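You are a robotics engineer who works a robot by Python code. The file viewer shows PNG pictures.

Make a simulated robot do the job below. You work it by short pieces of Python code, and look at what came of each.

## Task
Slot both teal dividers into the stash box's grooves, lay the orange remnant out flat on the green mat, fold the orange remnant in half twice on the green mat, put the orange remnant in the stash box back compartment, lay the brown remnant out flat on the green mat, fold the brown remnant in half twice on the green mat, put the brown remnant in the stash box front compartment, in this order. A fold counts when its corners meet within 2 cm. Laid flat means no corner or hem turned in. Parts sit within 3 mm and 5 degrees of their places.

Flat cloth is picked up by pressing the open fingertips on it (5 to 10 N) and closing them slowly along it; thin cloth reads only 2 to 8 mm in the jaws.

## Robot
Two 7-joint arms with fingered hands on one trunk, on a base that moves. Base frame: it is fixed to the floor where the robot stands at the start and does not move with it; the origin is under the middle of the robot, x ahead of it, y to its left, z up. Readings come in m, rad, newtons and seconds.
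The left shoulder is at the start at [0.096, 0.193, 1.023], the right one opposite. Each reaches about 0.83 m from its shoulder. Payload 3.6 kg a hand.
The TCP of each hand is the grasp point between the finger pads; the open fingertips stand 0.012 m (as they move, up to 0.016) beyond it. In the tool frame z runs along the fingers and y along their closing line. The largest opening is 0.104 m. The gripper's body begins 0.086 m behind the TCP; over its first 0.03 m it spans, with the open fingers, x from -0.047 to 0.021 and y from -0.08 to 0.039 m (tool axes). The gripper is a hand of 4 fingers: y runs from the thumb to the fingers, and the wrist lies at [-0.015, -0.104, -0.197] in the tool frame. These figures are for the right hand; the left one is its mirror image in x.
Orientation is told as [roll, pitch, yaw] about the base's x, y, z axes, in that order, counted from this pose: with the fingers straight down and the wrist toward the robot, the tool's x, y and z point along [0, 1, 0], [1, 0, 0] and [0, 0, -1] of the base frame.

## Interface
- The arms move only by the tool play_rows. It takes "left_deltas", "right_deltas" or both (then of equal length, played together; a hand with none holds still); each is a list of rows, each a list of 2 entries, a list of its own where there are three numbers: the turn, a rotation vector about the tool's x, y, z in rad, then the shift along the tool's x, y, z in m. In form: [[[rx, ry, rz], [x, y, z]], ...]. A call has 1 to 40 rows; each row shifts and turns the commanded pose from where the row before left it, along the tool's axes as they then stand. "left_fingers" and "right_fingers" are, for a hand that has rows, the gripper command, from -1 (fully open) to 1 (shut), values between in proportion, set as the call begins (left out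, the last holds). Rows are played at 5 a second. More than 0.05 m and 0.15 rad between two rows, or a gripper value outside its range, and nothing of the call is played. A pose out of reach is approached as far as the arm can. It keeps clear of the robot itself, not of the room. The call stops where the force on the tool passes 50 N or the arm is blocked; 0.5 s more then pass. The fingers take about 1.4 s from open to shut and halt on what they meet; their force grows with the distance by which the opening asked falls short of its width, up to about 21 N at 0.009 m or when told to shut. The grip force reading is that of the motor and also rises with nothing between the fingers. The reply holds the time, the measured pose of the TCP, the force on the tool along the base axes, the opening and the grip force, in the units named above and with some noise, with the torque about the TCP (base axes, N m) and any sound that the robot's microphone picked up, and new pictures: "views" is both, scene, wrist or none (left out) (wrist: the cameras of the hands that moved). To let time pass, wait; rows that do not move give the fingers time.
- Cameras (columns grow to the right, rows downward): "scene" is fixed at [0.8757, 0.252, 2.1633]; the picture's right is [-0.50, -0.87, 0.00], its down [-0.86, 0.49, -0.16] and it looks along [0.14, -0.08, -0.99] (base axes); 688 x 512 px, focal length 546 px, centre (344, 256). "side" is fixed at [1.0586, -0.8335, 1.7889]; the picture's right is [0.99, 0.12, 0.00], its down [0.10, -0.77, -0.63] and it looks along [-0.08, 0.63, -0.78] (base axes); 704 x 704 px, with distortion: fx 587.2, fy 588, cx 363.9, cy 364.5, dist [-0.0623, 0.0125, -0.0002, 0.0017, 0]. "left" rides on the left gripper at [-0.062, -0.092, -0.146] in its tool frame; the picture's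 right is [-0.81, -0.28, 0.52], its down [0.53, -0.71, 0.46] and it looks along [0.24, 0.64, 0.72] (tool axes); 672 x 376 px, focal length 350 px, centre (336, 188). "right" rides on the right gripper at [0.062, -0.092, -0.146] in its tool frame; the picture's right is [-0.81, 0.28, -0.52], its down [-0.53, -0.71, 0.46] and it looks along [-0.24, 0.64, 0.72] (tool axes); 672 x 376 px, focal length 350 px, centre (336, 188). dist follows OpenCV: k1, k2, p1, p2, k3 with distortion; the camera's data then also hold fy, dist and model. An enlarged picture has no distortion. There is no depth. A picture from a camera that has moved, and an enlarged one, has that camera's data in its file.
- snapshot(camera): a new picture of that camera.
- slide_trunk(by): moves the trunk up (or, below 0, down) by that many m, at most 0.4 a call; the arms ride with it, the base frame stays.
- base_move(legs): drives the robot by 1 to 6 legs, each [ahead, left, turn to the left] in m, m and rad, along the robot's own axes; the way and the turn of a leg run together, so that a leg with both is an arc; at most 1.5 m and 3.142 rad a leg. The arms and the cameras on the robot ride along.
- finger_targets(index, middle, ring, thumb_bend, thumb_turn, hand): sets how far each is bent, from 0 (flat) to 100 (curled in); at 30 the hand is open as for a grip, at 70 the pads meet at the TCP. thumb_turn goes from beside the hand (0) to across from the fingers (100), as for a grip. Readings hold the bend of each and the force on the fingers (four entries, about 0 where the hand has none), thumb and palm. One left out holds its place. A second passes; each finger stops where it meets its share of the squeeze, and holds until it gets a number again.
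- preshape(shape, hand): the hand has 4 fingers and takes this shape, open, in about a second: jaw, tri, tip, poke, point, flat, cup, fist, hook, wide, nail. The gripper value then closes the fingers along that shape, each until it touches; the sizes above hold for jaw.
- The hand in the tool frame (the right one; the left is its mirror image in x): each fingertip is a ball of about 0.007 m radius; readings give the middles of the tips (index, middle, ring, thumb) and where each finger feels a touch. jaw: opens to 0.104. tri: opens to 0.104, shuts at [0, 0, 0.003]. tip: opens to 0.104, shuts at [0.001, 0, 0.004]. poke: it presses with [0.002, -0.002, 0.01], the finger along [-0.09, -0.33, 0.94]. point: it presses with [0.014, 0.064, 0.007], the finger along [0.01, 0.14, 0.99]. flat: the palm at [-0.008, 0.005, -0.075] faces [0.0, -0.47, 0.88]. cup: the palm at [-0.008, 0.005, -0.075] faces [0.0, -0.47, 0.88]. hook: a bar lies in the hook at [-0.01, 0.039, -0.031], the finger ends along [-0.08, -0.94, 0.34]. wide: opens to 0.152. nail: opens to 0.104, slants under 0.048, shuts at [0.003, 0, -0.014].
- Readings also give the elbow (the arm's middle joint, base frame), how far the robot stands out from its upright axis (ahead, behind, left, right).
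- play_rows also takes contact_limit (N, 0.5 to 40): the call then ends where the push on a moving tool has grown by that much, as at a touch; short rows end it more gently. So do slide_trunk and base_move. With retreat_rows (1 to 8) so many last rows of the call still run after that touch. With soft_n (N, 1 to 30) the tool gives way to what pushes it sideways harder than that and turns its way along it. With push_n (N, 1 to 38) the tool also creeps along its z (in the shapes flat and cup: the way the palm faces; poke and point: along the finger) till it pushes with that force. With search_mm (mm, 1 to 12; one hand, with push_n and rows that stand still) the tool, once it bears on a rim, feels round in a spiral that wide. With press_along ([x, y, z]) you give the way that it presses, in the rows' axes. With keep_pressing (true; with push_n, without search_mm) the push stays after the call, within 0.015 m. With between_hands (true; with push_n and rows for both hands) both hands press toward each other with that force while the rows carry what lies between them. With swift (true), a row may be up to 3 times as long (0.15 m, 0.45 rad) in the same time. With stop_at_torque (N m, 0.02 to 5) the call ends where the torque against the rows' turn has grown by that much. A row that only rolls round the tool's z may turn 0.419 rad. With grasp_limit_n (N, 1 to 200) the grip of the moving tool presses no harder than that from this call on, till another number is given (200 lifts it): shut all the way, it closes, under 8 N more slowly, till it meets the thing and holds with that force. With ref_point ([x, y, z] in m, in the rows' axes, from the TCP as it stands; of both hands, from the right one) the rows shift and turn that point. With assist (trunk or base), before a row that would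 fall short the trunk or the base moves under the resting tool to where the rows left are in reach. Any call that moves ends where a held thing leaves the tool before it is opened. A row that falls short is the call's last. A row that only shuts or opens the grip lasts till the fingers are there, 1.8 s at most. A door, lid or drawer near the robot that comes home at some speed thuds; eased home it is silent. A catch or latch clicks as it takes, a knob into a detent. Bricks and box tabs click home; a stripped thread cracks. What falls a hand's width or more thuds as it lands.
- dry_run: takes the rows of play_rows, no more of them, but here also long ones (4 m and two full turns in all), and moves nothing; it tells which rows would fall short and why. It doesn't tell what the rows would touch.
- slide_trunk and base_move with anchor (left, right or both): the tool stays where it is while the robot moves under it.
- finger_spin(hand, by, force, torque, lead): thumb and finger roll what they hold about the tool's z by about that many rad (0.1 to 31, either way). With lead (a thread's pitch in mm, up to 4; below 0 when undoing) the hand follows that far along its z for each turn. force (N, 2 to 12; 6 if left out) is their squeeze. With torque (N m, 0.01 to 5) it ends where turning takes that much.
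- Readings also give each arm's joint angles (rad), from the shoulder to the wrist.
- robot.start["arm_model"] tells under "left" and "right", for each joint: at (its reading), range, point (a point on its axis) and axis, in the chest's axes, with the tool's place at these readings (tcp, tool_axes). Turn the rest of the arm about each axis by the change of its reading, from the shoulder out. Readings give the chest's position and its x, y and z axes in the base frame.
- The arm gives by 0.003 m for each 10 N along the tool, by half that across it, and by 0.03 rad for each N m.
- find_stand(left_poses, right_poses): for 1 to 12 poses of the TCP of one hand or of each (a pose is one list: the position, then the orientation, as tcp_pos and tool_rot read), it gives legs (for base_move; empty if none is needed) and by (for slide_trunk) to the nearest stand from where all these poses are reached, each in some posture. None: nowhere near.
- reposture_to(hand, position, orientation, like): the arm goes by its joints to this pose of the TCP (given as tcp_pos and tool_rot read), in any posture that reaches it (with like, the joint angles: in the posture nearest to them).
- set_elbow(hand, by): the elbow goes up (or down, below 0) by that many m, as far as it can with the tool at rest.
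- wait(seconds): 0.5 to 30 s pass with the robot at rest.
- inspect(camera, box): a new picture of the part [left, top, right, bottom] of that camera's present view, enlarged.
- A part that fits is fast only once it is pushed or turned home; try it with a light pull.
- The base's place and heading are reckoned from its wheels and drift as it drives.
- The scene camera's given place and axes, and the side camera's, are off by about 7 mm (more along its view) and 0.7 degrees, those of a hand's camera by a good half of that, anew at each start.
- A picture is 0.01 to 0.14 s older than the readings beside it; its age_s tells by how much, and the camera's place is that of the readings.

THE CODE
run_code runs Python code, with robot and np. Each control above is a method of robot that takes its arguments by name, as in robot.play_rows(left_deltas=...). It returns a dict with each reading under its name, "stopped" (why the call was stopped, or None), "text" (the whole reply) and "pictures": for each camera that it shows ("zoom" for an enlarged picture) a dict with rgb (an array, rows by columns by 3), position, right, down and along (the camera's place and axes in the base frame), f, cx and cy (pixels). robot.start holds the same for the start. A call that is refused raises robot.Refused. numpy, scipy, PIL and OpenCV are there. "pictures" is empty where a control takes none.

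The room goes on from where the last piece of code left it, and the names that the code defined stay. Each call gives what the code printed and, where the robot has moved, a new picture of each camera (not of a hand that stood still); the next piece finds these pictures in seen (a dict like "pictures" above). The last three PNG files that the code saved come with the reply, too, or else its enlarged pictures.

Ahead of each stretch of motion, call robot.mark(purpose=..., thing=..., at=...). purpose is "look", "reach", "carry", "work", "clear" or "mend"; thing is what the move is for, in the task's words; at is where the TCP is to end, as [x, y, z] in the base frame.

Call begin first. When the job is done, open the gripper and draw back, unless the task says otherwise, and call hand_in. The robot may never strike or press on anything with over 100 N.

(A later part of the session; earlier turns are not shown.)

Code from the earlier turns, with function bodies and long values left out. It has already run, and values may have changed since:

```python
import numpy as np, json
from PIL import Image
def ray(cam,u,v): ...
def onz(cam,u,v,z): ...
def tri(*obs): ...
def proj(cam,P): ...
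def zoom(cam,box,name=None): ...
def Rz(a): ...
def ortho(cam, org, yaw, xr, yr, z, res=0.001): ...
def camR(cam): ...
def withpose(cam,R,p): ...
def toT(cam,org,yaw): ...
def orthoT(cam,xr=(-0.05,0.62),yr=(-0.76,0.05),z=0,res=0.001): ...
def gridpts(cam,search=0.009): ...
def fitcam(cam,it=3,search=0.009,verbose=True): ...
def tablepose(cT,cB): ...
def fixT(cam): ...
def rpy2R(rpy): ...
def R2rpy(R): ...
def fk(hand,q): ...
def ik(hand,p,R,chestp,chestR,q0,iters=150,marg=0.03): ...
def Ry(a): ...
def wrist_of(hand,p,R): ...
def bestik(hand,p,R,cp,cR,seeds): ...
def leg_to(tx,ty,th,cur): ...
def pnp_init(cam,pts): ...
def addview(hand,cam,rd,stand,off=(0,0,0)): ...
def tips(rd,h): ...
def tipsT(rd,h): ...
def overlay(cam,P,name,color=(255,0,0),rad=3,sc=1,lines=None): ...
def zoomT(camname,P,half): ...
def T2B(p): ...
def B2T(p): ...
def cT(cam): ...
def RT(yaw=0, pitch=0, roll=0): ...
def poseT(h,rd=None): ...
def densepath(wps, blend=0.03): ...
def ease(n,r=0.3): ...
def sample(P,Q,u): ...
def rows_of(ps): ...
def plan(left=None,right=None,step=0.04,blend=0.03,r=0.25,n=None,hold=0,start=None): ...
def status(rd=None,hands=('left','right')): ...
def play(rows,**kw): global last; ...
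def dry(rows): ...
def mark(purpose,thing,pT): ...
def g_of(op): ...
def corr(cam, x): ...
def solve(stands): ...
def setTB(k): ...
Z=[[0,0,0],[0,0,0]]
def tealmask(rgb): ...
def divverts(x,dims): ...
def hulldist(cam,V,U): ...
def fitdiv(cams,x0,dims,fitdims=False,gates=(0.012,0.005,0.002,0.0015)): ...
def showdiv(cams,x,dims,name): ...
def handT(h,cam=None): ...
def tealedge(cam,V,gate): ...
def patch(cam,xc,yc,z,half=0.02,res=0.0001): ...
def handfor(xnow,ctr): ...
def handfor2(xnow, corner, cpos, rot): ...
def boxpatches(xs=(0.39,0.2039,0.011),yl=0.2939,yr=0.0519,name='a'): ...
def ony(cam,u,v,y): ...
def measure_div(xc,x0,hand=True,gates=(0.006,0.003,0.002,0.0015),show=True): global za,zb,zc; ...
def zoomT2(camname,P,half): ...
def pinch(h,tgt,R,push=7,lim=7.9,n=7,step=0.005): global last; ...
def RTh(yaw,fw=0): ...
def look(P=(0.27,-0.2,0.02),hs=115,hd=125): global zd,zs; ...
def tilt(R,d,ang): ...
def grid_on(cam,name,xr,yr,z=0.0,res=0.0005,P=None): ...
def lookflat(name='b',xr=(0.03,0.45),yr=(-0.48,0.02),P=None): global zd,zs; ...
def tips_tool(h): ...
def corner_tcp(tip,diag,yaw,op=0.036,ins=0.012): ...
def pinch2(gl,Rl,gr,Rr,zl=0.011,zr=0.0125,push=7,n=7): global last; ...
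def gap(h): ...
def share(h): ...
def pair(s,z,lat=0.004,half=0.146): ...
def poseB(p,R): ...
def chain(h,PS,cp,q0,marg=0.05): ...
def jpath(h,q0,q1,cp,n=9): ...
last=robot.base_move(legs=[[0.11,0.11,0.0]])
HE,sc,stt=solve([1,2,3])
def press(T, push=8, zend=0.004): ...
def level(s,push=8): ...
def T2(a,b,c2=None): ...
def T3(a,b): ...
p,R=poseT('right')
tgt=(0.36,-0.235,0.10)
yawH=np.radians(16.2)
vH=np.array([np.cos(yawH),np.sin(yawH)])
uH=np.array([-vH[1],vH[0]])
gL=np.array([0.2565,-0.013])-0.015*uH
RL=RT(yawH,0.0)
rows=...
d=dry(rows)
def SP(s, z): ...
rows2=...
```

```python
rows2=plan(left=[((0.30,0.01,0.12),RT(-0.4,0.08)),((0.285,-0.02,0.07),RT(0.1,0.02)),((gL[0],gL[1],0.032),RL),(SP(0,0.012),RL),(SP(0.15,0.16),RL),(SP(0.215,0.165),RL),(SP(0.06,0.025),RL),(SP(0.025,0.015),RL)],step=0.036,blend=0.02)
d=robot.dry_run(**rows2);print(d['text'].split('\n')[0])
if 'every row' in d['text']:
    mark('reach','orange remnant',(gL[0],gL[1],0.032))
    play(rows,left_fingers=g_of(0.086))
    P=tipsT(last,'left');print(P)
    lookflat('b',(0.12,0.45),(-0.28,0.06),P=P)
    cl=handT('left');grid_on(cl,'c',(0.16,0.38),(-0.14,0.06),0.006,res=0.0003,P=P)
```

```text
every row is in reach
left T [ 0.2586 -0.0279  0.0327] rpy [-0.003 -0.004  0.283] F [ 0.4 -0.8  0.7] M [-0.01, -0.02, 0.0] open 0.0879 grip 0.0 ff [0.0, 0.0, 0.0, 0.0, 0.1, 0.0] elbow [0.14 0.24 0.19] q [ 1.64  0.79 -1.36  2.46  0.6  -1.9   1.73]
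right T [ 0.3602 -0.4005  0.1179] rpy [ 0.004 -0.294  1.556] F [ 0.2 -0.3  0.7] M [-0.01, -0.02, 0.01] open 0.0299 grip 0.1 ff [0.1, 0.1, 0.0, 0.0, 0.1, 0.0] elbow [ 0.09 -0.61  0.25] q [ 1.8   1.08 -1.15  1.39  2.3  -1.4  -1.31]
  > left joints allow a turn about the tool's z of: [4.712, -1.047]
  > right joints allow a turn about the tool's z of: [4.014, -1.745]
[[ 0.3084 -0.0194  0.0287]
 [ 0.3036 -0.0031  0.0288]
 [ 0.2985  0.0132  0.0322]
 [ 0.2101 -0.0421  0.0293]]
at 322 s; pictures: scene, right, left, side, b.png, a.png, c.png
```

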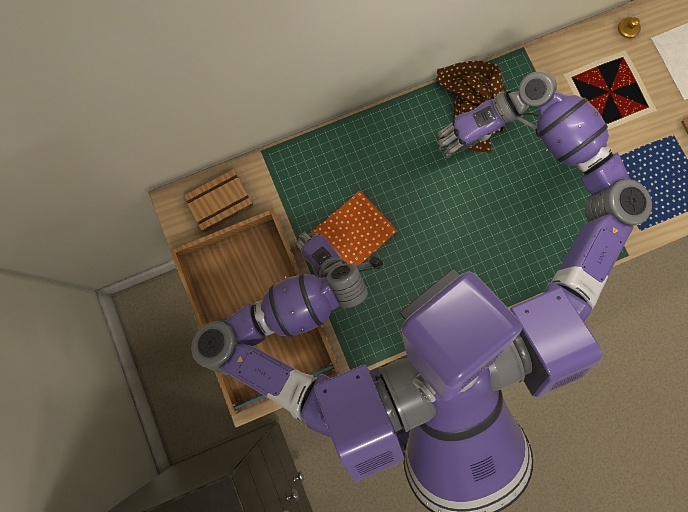

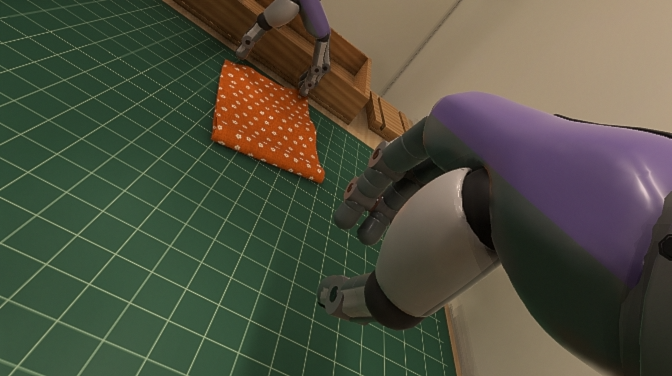

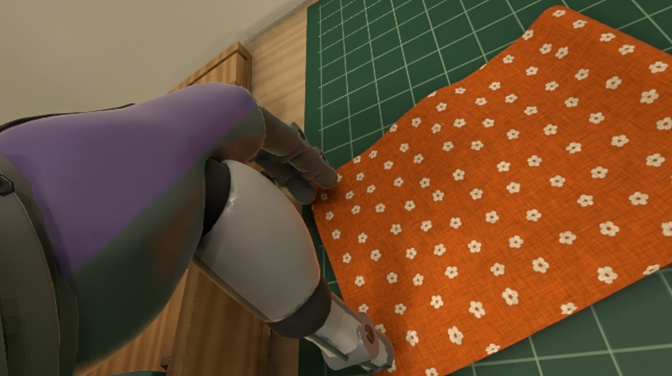

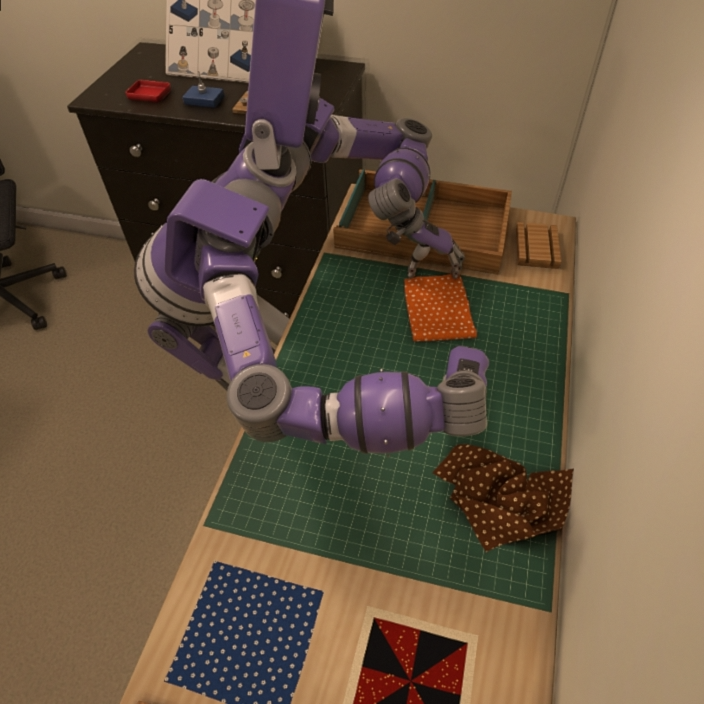

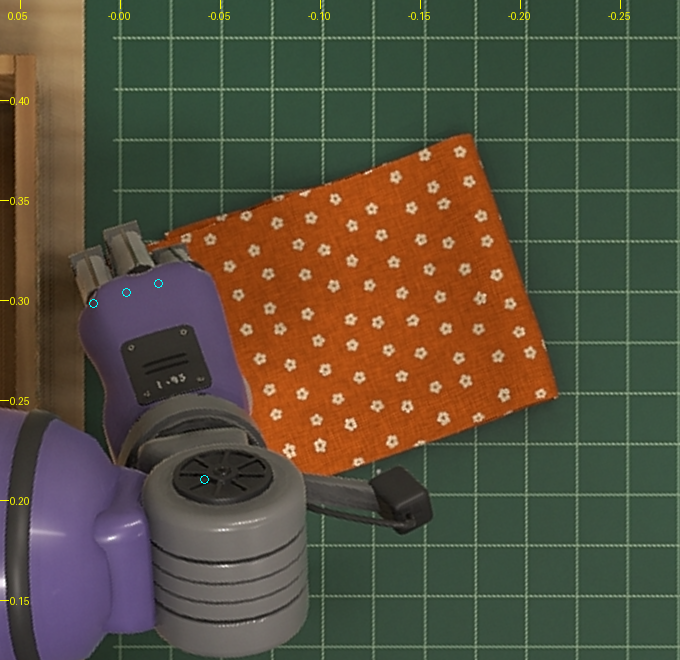

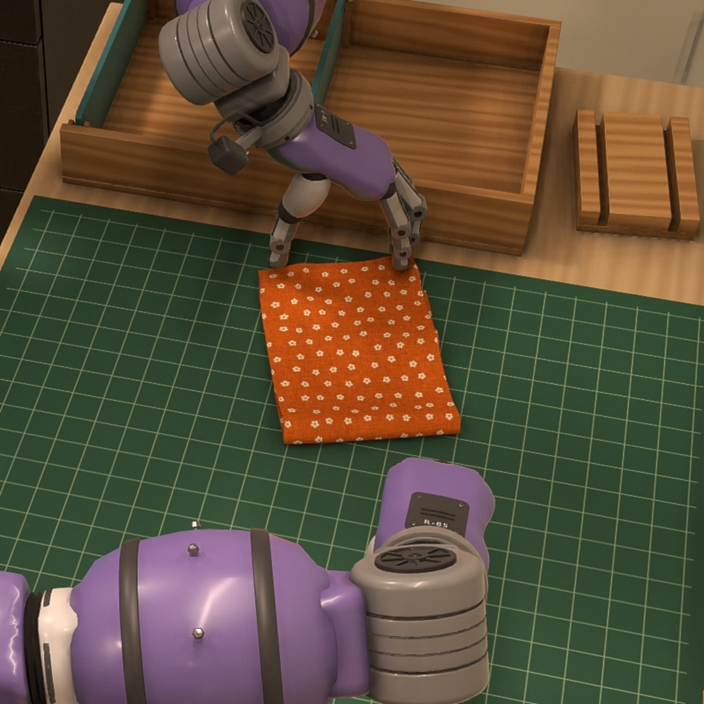

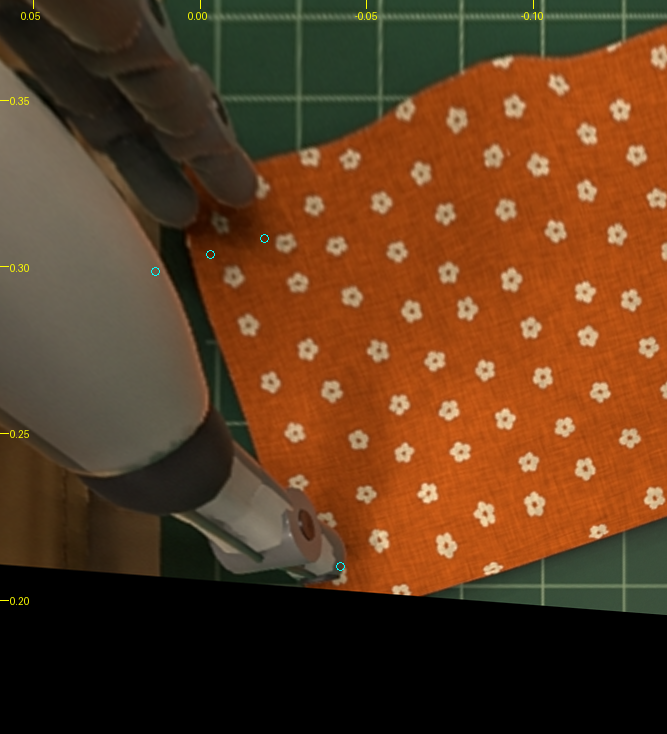

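```python
mark('work','orange remnant',(gL[0],gL[1],0.011))
s=press({'left':((gL[0]+0.001,gL[1]+0.001),RL)})
if abs(s['left'][0])>0.012: s=level({'left':(s['left'][0]/2,0)})
print(tipsT(last,'left'))
```

```text
STOPPED: stopped in row 6 (left hand): the force on the tool changed by as much as was asked; the commanded pose now lies on the row's line, as far along as the tool got
left T [ 0.2609 -0.0266  0.0132] rpy [0.004 0.001 0.283] F [-0.3 -0.   2. ] M [0.03, -0.02, 0.01] open 0.0858 grip 0.1 ff [0.0, 0.0, 0.0, 0.1, 0.1, 0.0] elbow [0.13 0.25 0.18] q [ 1.62  0.8  -1.41  2.43  0.55 -1.85  1.73]
  > left joints allow a turn about the tool's z of: [4.712, -1.047]
  > stopped in row 6 (left hand): the force on the tool changed by as much as was asked; the commanded pose now lies on the row's line, as far along as the tool got
left T [ 0.2626 -0.0278  0.0111] rpy [ 0.002 -0.007  0.284] F [-1.5 -1.3  5.5] M [0.05, -0.18, -0.02] open 0.0871 grip 0.0 ff [0.1, 0.0, 0.1, 0.0, 0.0, 0.0] elbow [0.13 0.25 0.18] q [ 1.62  0.8  -1.41  2.43  0.53 -1.85  1.73]
  > left joints allow a turn about the tool's z of: [4.712, -1.047]
{'left': (0.0338, 5.5)}
left T [ 0.2628 -0.028   0.0111] rpy [ 0.002 -0.016  0.284] F [-1.  -0.1  9. ] M [0.02, 0.02, 0.0] open 0.085 grip 0.1 ff [0.0, 0.0, 0.1, 0.1, 0.0, 0.1] elbow [0.13 0.24 0.18] q [ 1.61  0.79 -1.42  2.44  0.52 -1.85  1.73]
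  > left joints allow a turn about the tool's z of: [4.712, -1.047]
{'left': (-0.0018, 9.0)}
[[ 0.3122 -0.0196  0.0088]
 [ 0.3077 -0.0031  0.0078]
 [ 0.3026  0.0132  0.0113]
 [ 0.2143 -0.0422  0.0071]]
at 326 s; pictures: scene, left, side
```

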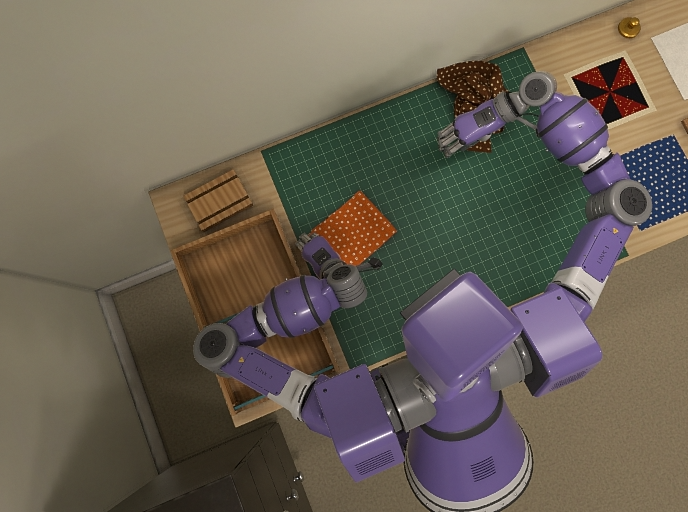

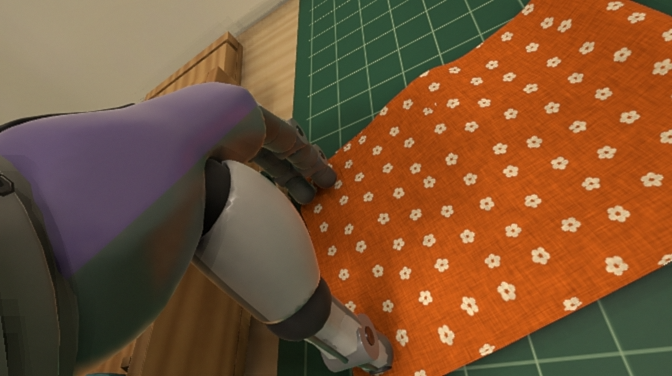

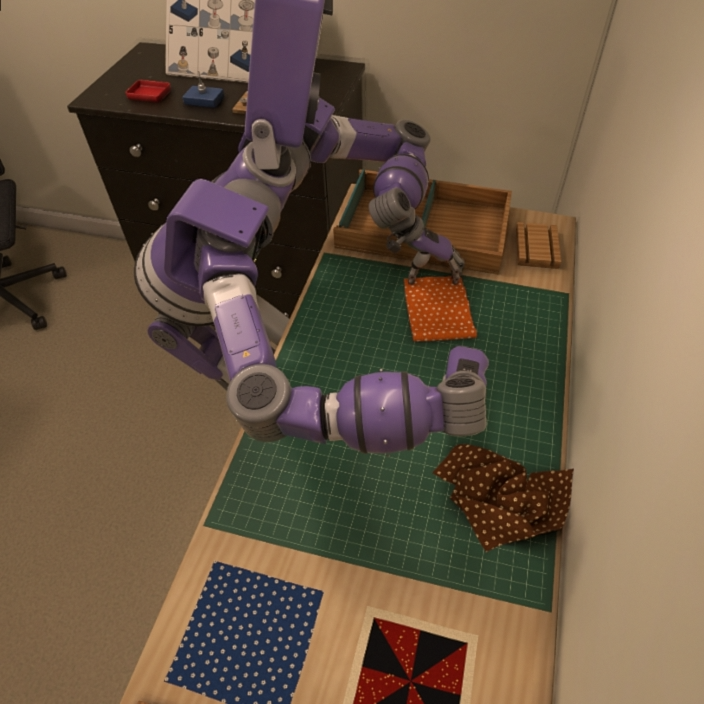

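```python
play({'left_deltas':[Z]*12},push_n=7,left_fingers=1,grasp_limit_n=7.9)
print(gap('left'),share('left'));print(tipsT(last,'left'))
lookflat('b',(0.12,0.45),(-0.28,0.06))
z1=zoomT('side',(0.27,-0.05,0),55);Image.fromarray(z1['rgb']).save('a.png')
```

```text
left T [ 0.2617 -0.0262  0.013 ] rpy [ 0.    -0.015  0.284] F [0.7 1.  6.6] M [0.03, -0.09, -0.01] open 0.0294 grip 0.0 ff [0.0, 0.0, 0.0, 0.1, 0.0, 0.0] elbow [0.13 0.25 0.18] q [ 1.61  0.8  -1.41  2.44  0.52 -1.85  1.73]
  > left joints allow a turn about the tool's z of: [4.712, -1.047]
0.0438 (0.0142, 6.6)
[[ 0.285  -0.0253  0.0094]
 [ 0.2735 -0.011   0.0093]
 [ 0.2612  0.0017  0.0116]
 [ 0.2379 -0.0328  0.0102]]
at 330 s; pictures: scene, left, side, b.png, a.png
```

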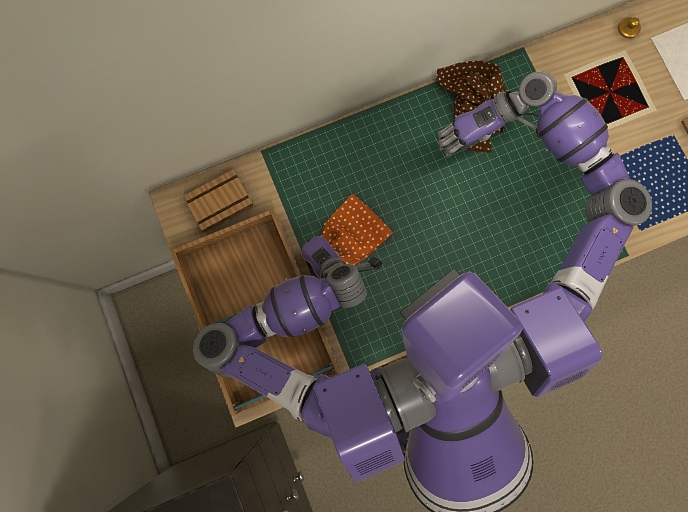

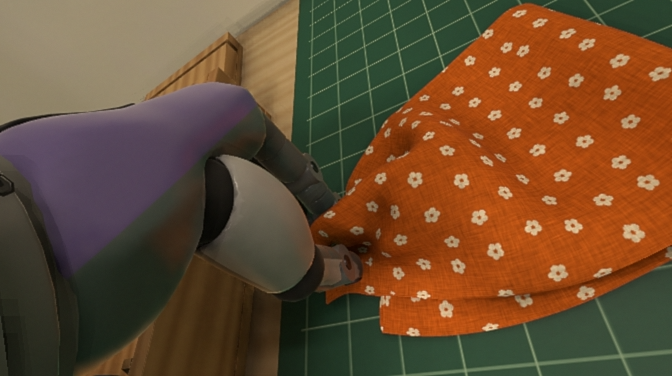

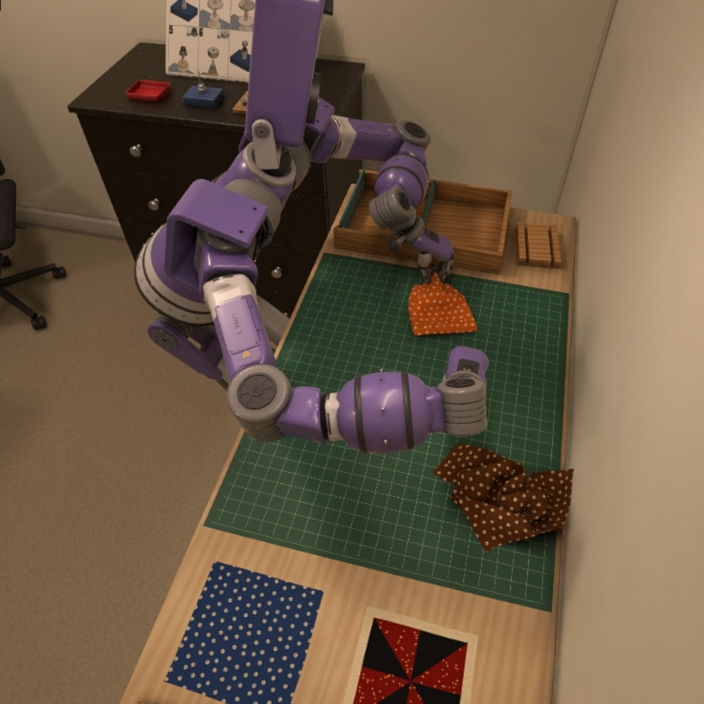

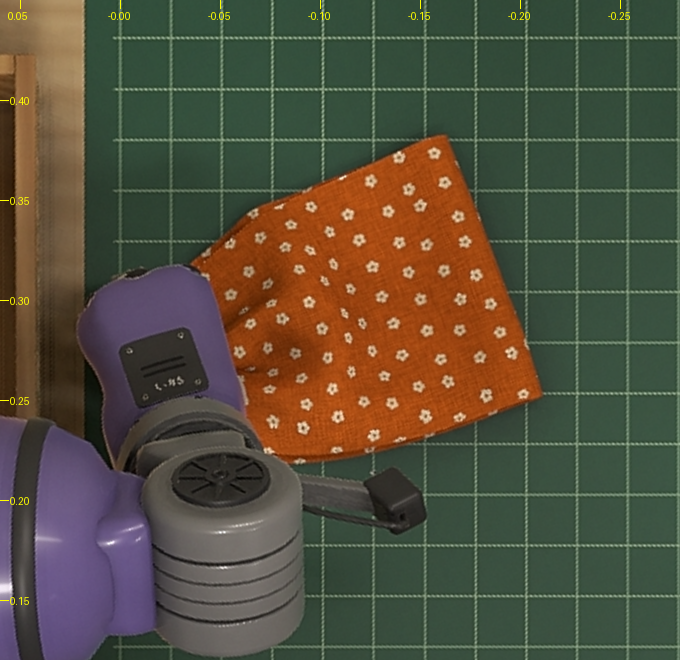

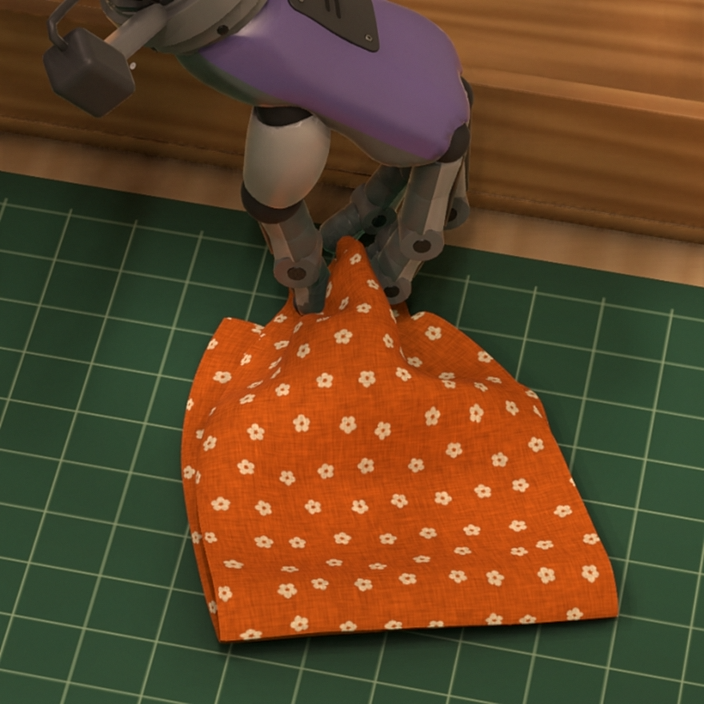

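```python
play({'left_deltas':[Z]*6},push_n=7,left_fingers=1,grasp_limit_n=7.9)
print(gap('left'),share('left'));print(tipsT(last,'left'))
z1=zoomT('side',(0.27,-0.05,0),55);Image.fromarray(z1['rgb']).save('a.png')
```

```text
left T [ 0.2617 -0.0265  0.0135] rpy [ 0.    -0.012  0.284] F [1.  0.4 5.6] M [-0.02, -0.04, 0.0] open 0.0001 grip 7.8 ff [0.1, 0.1, 0.0, 0.1, 0.1, 0.0] elbow [0.13 0.25 0.18] q [ 1.61  0.79 -1.41  2.44  0.52 -1.85  1.73]
  > left joints allow a turn about the tool's z of: [4.712, -1.047]
0.0166 (0.0065, 5.6)
[[ 0.2699 -0.0298  0.0099]
 [ 0.2641 -0.0139  0.01  ]
 [ 0.2541 -0.0002  0.0138]
 [ 0.2519 -0.0294  0.0105]]
at 332 s; pictures: scene, side, a.png
```

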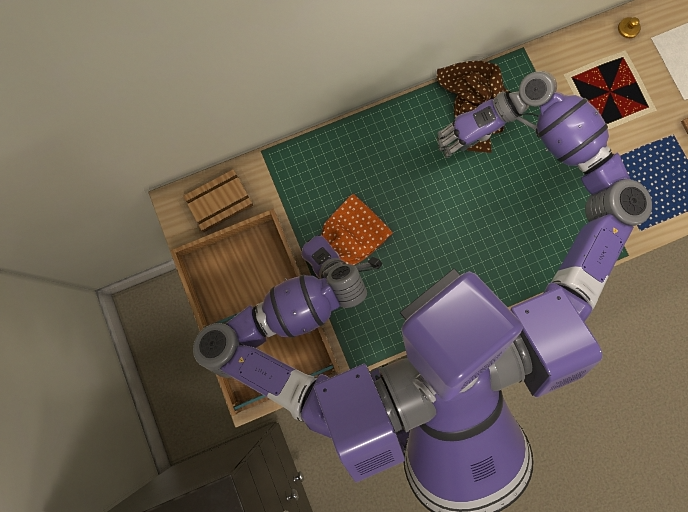

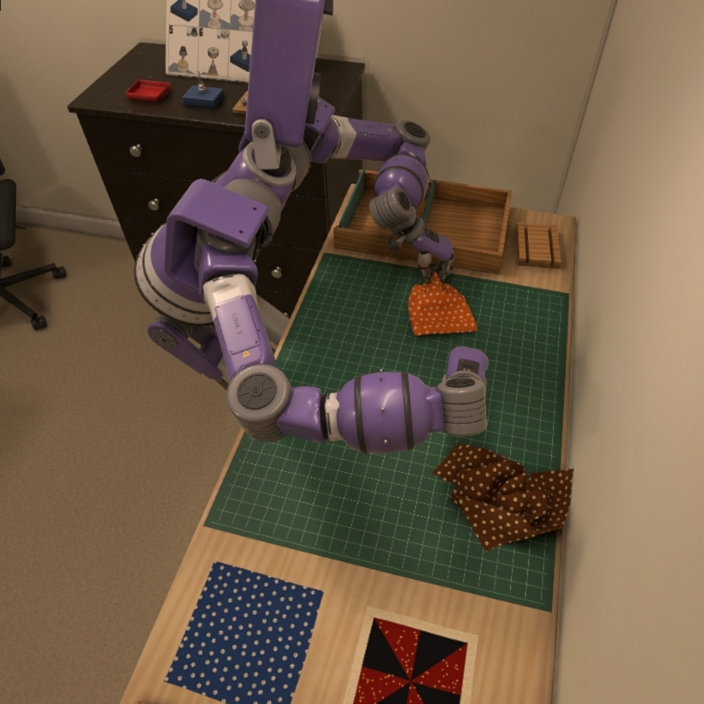

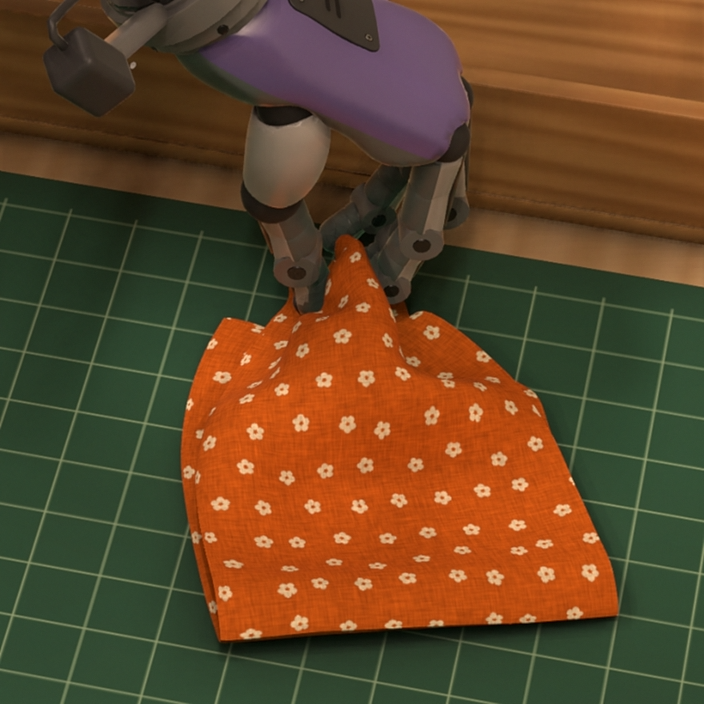

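```python
p,R=poseT('left');gL=p[:2].copy();RL=RT(yawH,0.0)
mark('work','orange remnant',SP(0.205,0.16))
play(plan(left=[(SP(0.008,0.03),RL),(SP(0.075,0.09),RL)],step=0.014,blend=0.015),grasp_limit_n=12)
print(gap('left'))
lookflat('b',(0.12,0.45),(-0.28,0.06))
z1=zoomT('side',(0.27,-0.08,0.03),70);Image.fromarray(z1['rgb']).save('a.png')
```

```text
left T [ 0.2816 -0.0988  0.0872] rpy [0.002 0.008 0.278] F [-0.6  0.2  0. ] M [0.05, -0.04, -0.02] open 0.0001 grip 11.9 ff [0.0, 0.0, 0.0, 0.0, 0.0, 0.0] elbow [0.2  0.17 0.29] q [ 2.1   0.53 -1.6   2.29  0.95 -1.83  1.96]
  > left joints allow a turn about the tool's z of: [4.712, -1.047]
0.0155
at 334 s; pictures: scene, left, side, b.png, a.png
```

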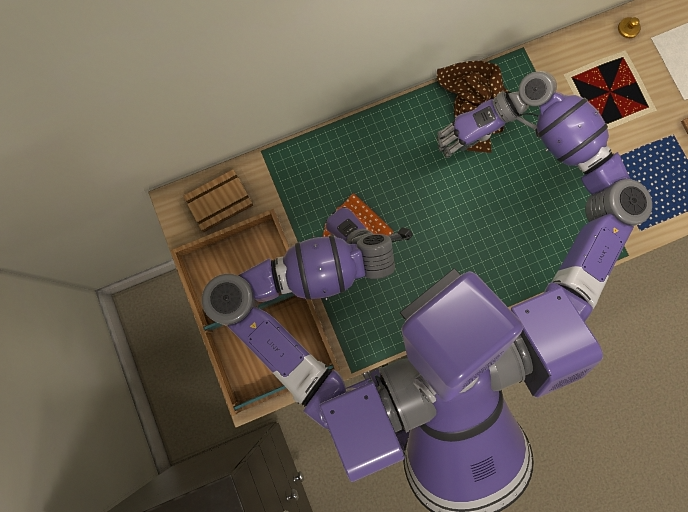

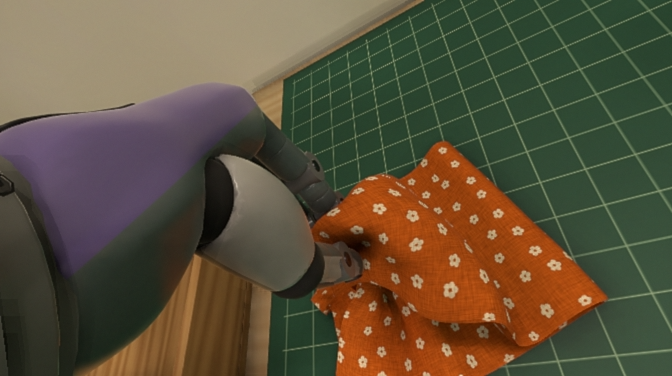

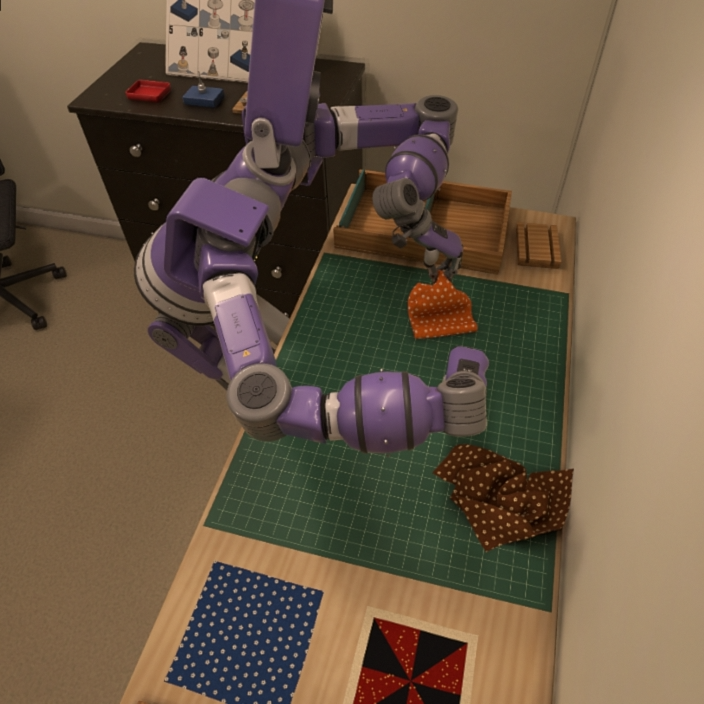

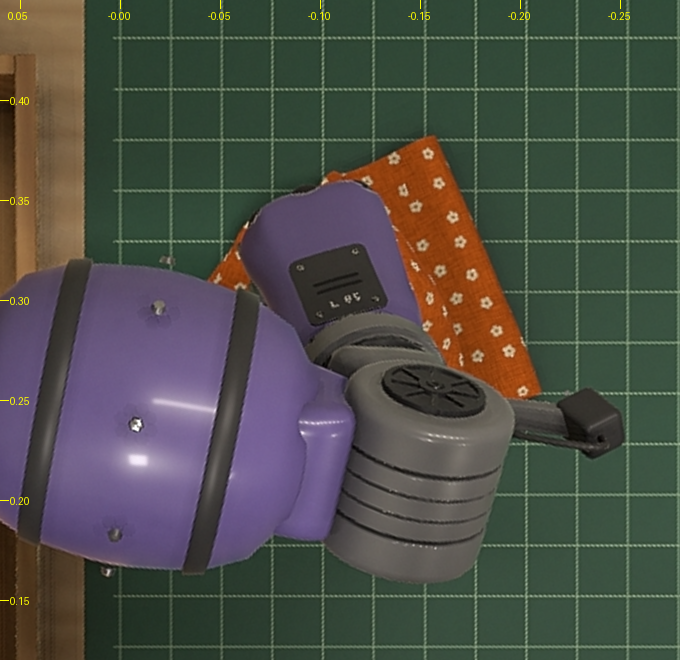

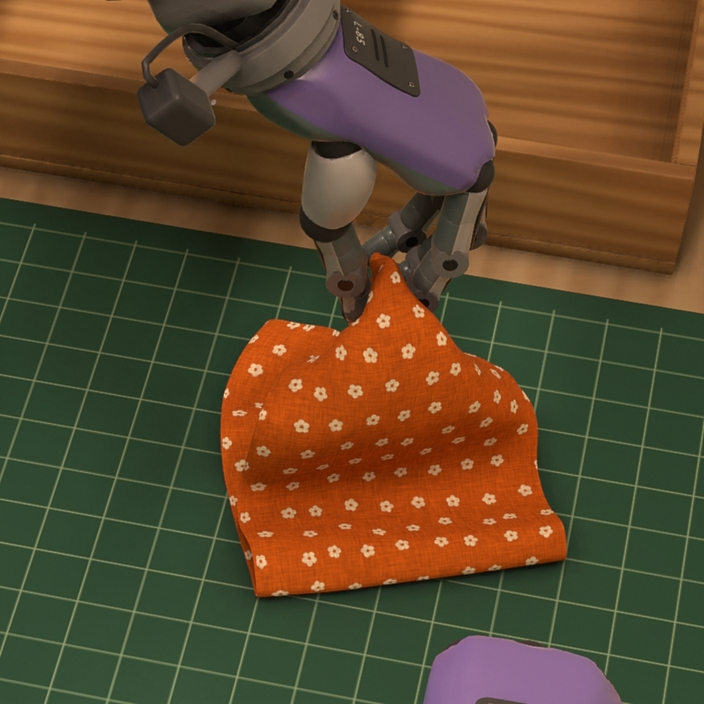

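```python
play(plan(left=[(SP(0.15,0.145),RL),(SP(0.21,0.155),RL)],step=0.016,blend=0.03))
print(gap('left'))
lookflat('b',(0.12,0.45),(-0.28,0.06))
z1=zoomT('side',(0.29,-0.14,0.04),75);Image.fromarray(z1['rgb']).save('a.png')
cl=handT('left');cr=handT('right')
Image.fromarray(np.vstack([cl['rgb'],cr['rgb']])).save('l.png')
```

```text
left T [ 0.3213 -0.2284  0.1538] rpy [-0.001  0.004  0.279] F [ 0.2 -0.5 -0.5] M [0.01, 0.0, 0.02] open 0.0001 grip 12.0 ff [0.1, 0.0, 0.1, 0.0, 0.0, 0.0] elbow [0.23 0.05 0.37] q [ 2.37  0.11 -1.62  1.83  1.2  -1.74  1.96]
  > left joints allow a turn about the tool's z of: [3.665, -1.571]
0.0155
at 337 s; pictures: scene, left, side, b.png, a.png, l.png
```

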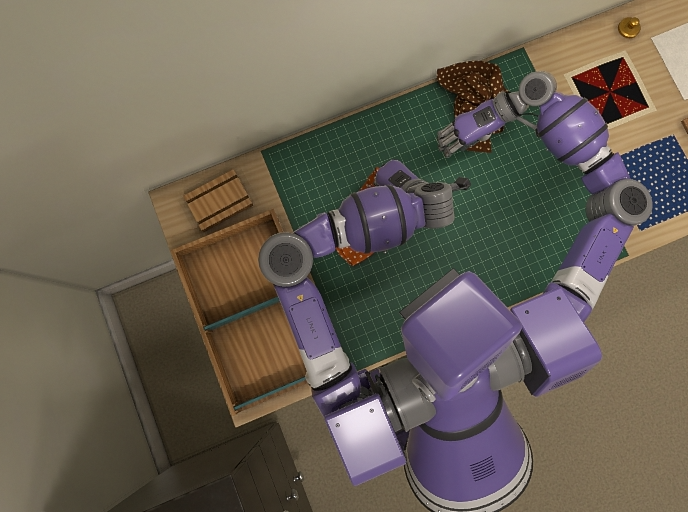

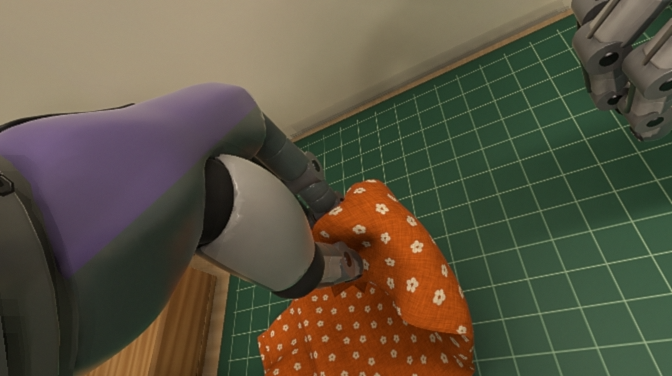

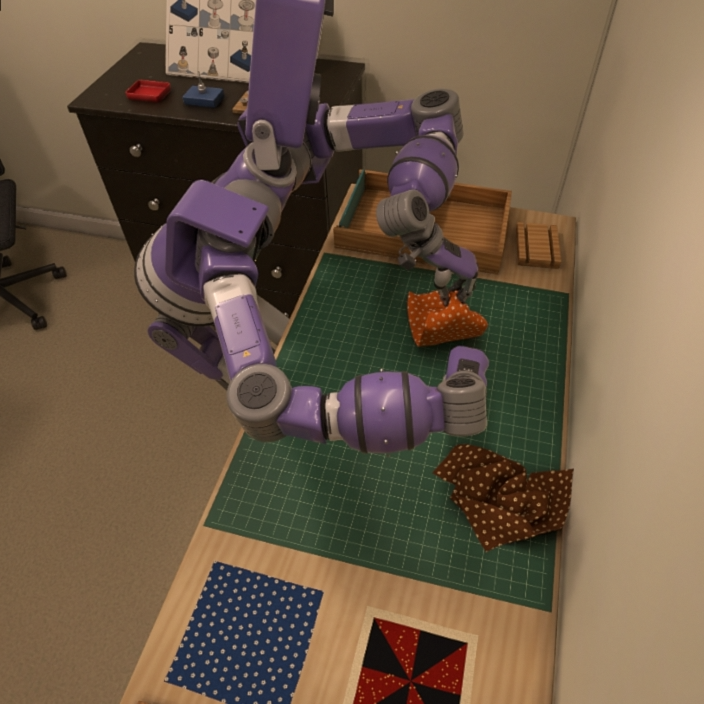

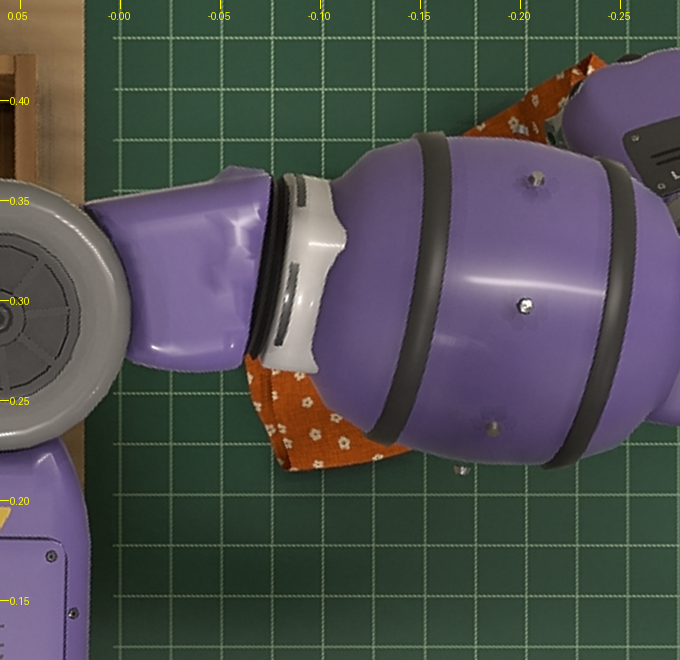

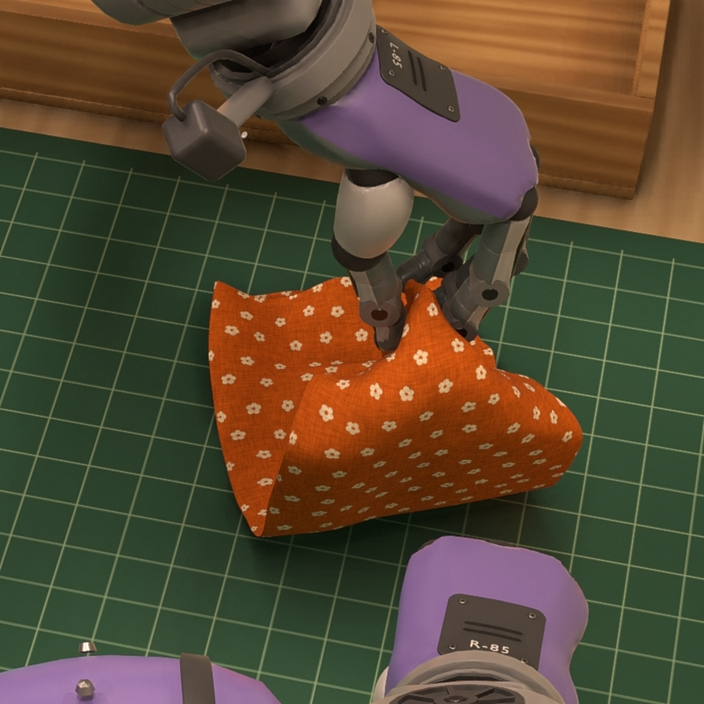

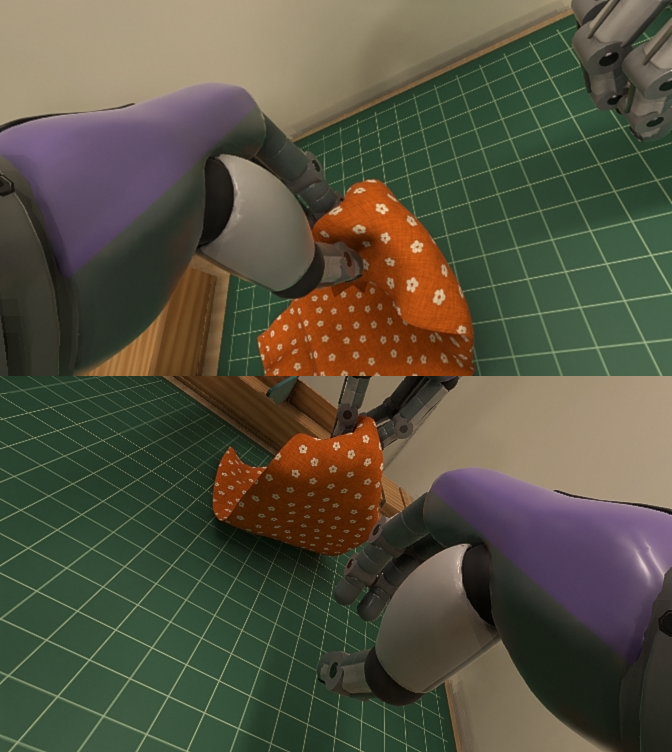

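```python
zr=cT(corr(robot.inspect(camera='right',box=[180,40,420,175])['pictures']['zoom'],HE['right']))
zl=cT(corr(robot.inspect(camera='left',box=[230,250,454,376])['pictures']['zoom'],HE['left']))
Image.fromarray(np.vstack([zl['rgb'],zr['rgb']])).save('l.png')
z1=zoomT('side',(0.26,-0.10,0.0),40);Image.fromarray(z1['rgb']).save('a.png')
z2=zoomT('scene',(0.24,-0.10,0.0),40);Image.fromarray(z2['rgb']).save('b.png')
```

```text
at 337 s; pictures: l.png, a.png, b.png
```

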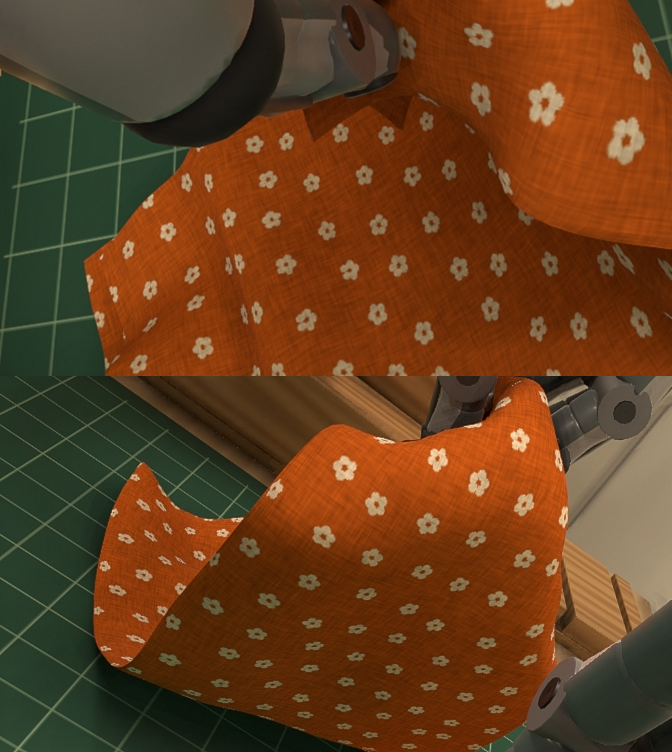

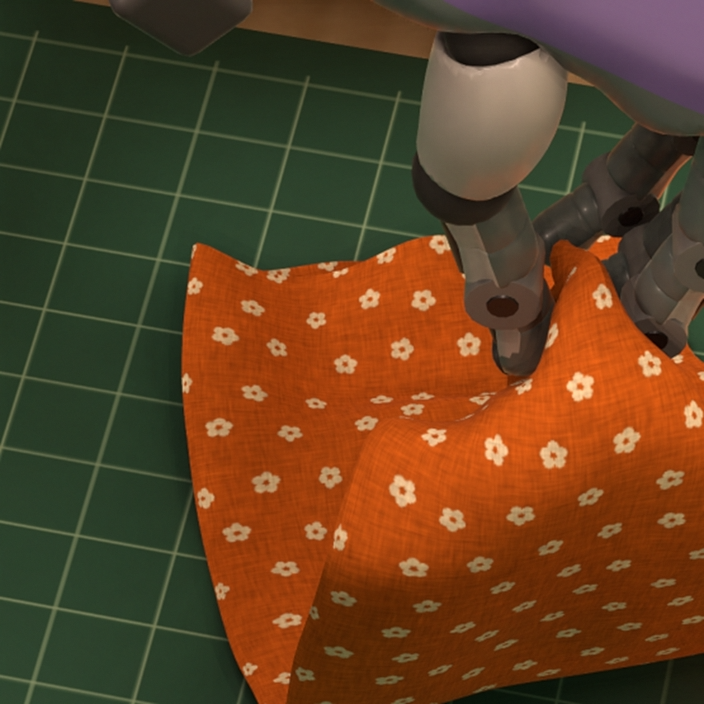

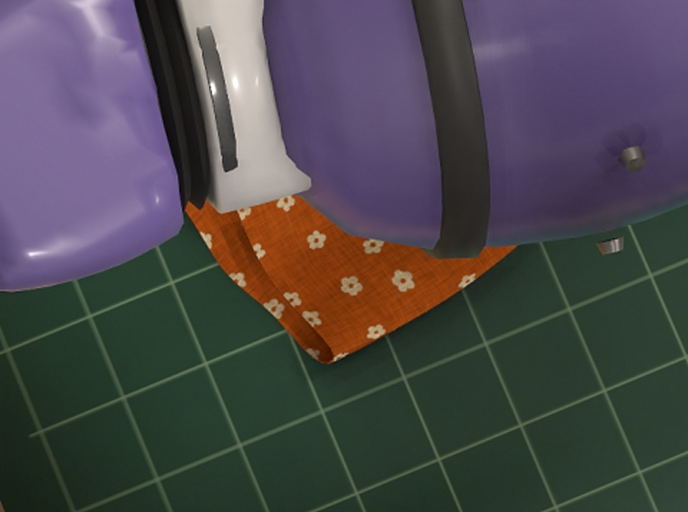

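```python
print(tri((z2,327,362),(z1,197,243),(zr,143,87)))
print(tri((z2,327,362),(zr,143,87)))
print('hem pts',onz(z2,187,205,0.003),onz(zl,86,262,0.003),onz(zl,150,200,0.003),onz(zl,190,152,0.003),onz(zl,108,372,0.003))
print(onz(z1,358,262,0.003),onz(z1,440,236,0.003),onz(z1,605,236,0.003))
print('near edge',tri((z1,250,690),(zr,112,290)))
cl=handT('left');grid_on(cl,'c',(0.18,0.42),(-0.28,0.0),0.003,res=0.0004)
```

```text
(array([ 0.2144, -0.0817,  0.0145]), [0.0005, 0.0005, 0.001])
(array([ 0.2146, -0.0816,  0.0145]), [0.0008, 0.0008])
hem pts [ 0.2725 -0.0631  0.003 ] [ 0.3231 -0.041   0.003 ] [ 0.3399 -0.0686  0.003 ] [ 0.3535 -0.0856  0.003 ] [ 0.2877 -0.0542  0.003 ]
[ 0.255  -0.0671  0.003 ] [ 0.2744 -0.0523  0.003 ] [ 0.3169 -0.0418  0.003 ]
near edge (array([ 0.2595, -0.2245,  0.0075]), [0.0029, 0.0029])
at 337 s; pictures: c.png
```

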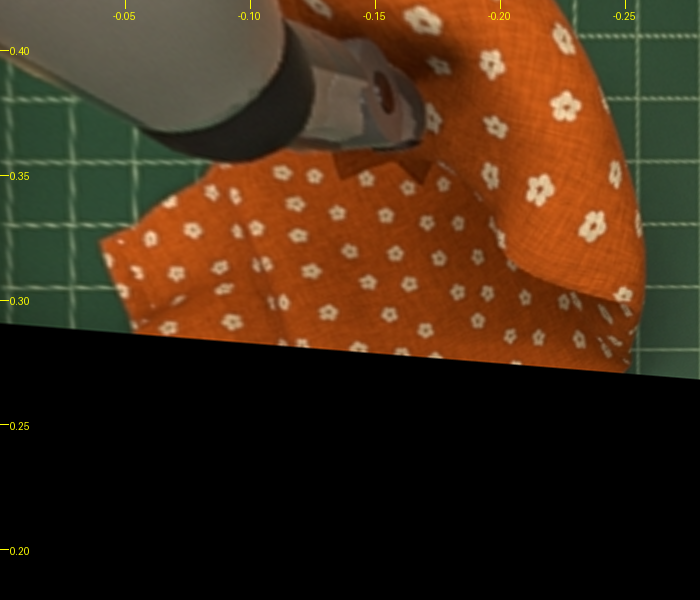

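```python
yawH=np.radians(18);vH=np.array([np.cos(yawH),np.sin(yawH)]);uH=np.array([-vH[1],vH[0]])
hemc=np.array([0.277,-0.057]);RL=RT(yawH,0.0)
def SB(s,z,dv=0): 
    q=hemc-s*uH+dv*vH;return (q[0],q[1],z)
mark('work','orange remnant',SB(0.012,0.015))
rows=plan(left=[(SB(0.168,0.135),RL),(SB(0.066,0.036),RL)],step=0.014,blend=0.02)
d=robot.dry_run(**rows);print(d['text'].split('\n')[0])
play(rows)
print(gap('left'))
lookflat('b',(0.12,0.45),(-0.28,0.06))
z1=zoomT('side',(0.29,-0.12,0.02),70);Image.fromarray(z1['rgb']).save('a.png')
cl=handT('left');cr=handT('right')
Image.fromarray(np.vstack([cl['rgb'],cr['rgb']])).save('l.png')
```

```text
every row is in reach
left T [ 0.2958 -0.1189  0.0369] rpy [ 0.003 -0.     0.315] F [-0.6 -0.7 -0.6] M [-0.01, 0.02, 0.0] open 0.0001 grip 11.9 ff [0.0, 0.1, 0.0, 0.0, 0.1, 0.1] elbow [0.22 0.14 0.31] q [ 2.21  0.4  -1.87  2.18  0.93 -1.66  2.14]
  > left joints allow a turn about the tool's z of: [1.396, -1.047]
0.0155
at 341 s; pictures: scene, left, side, b.png, a.png, l.png
```

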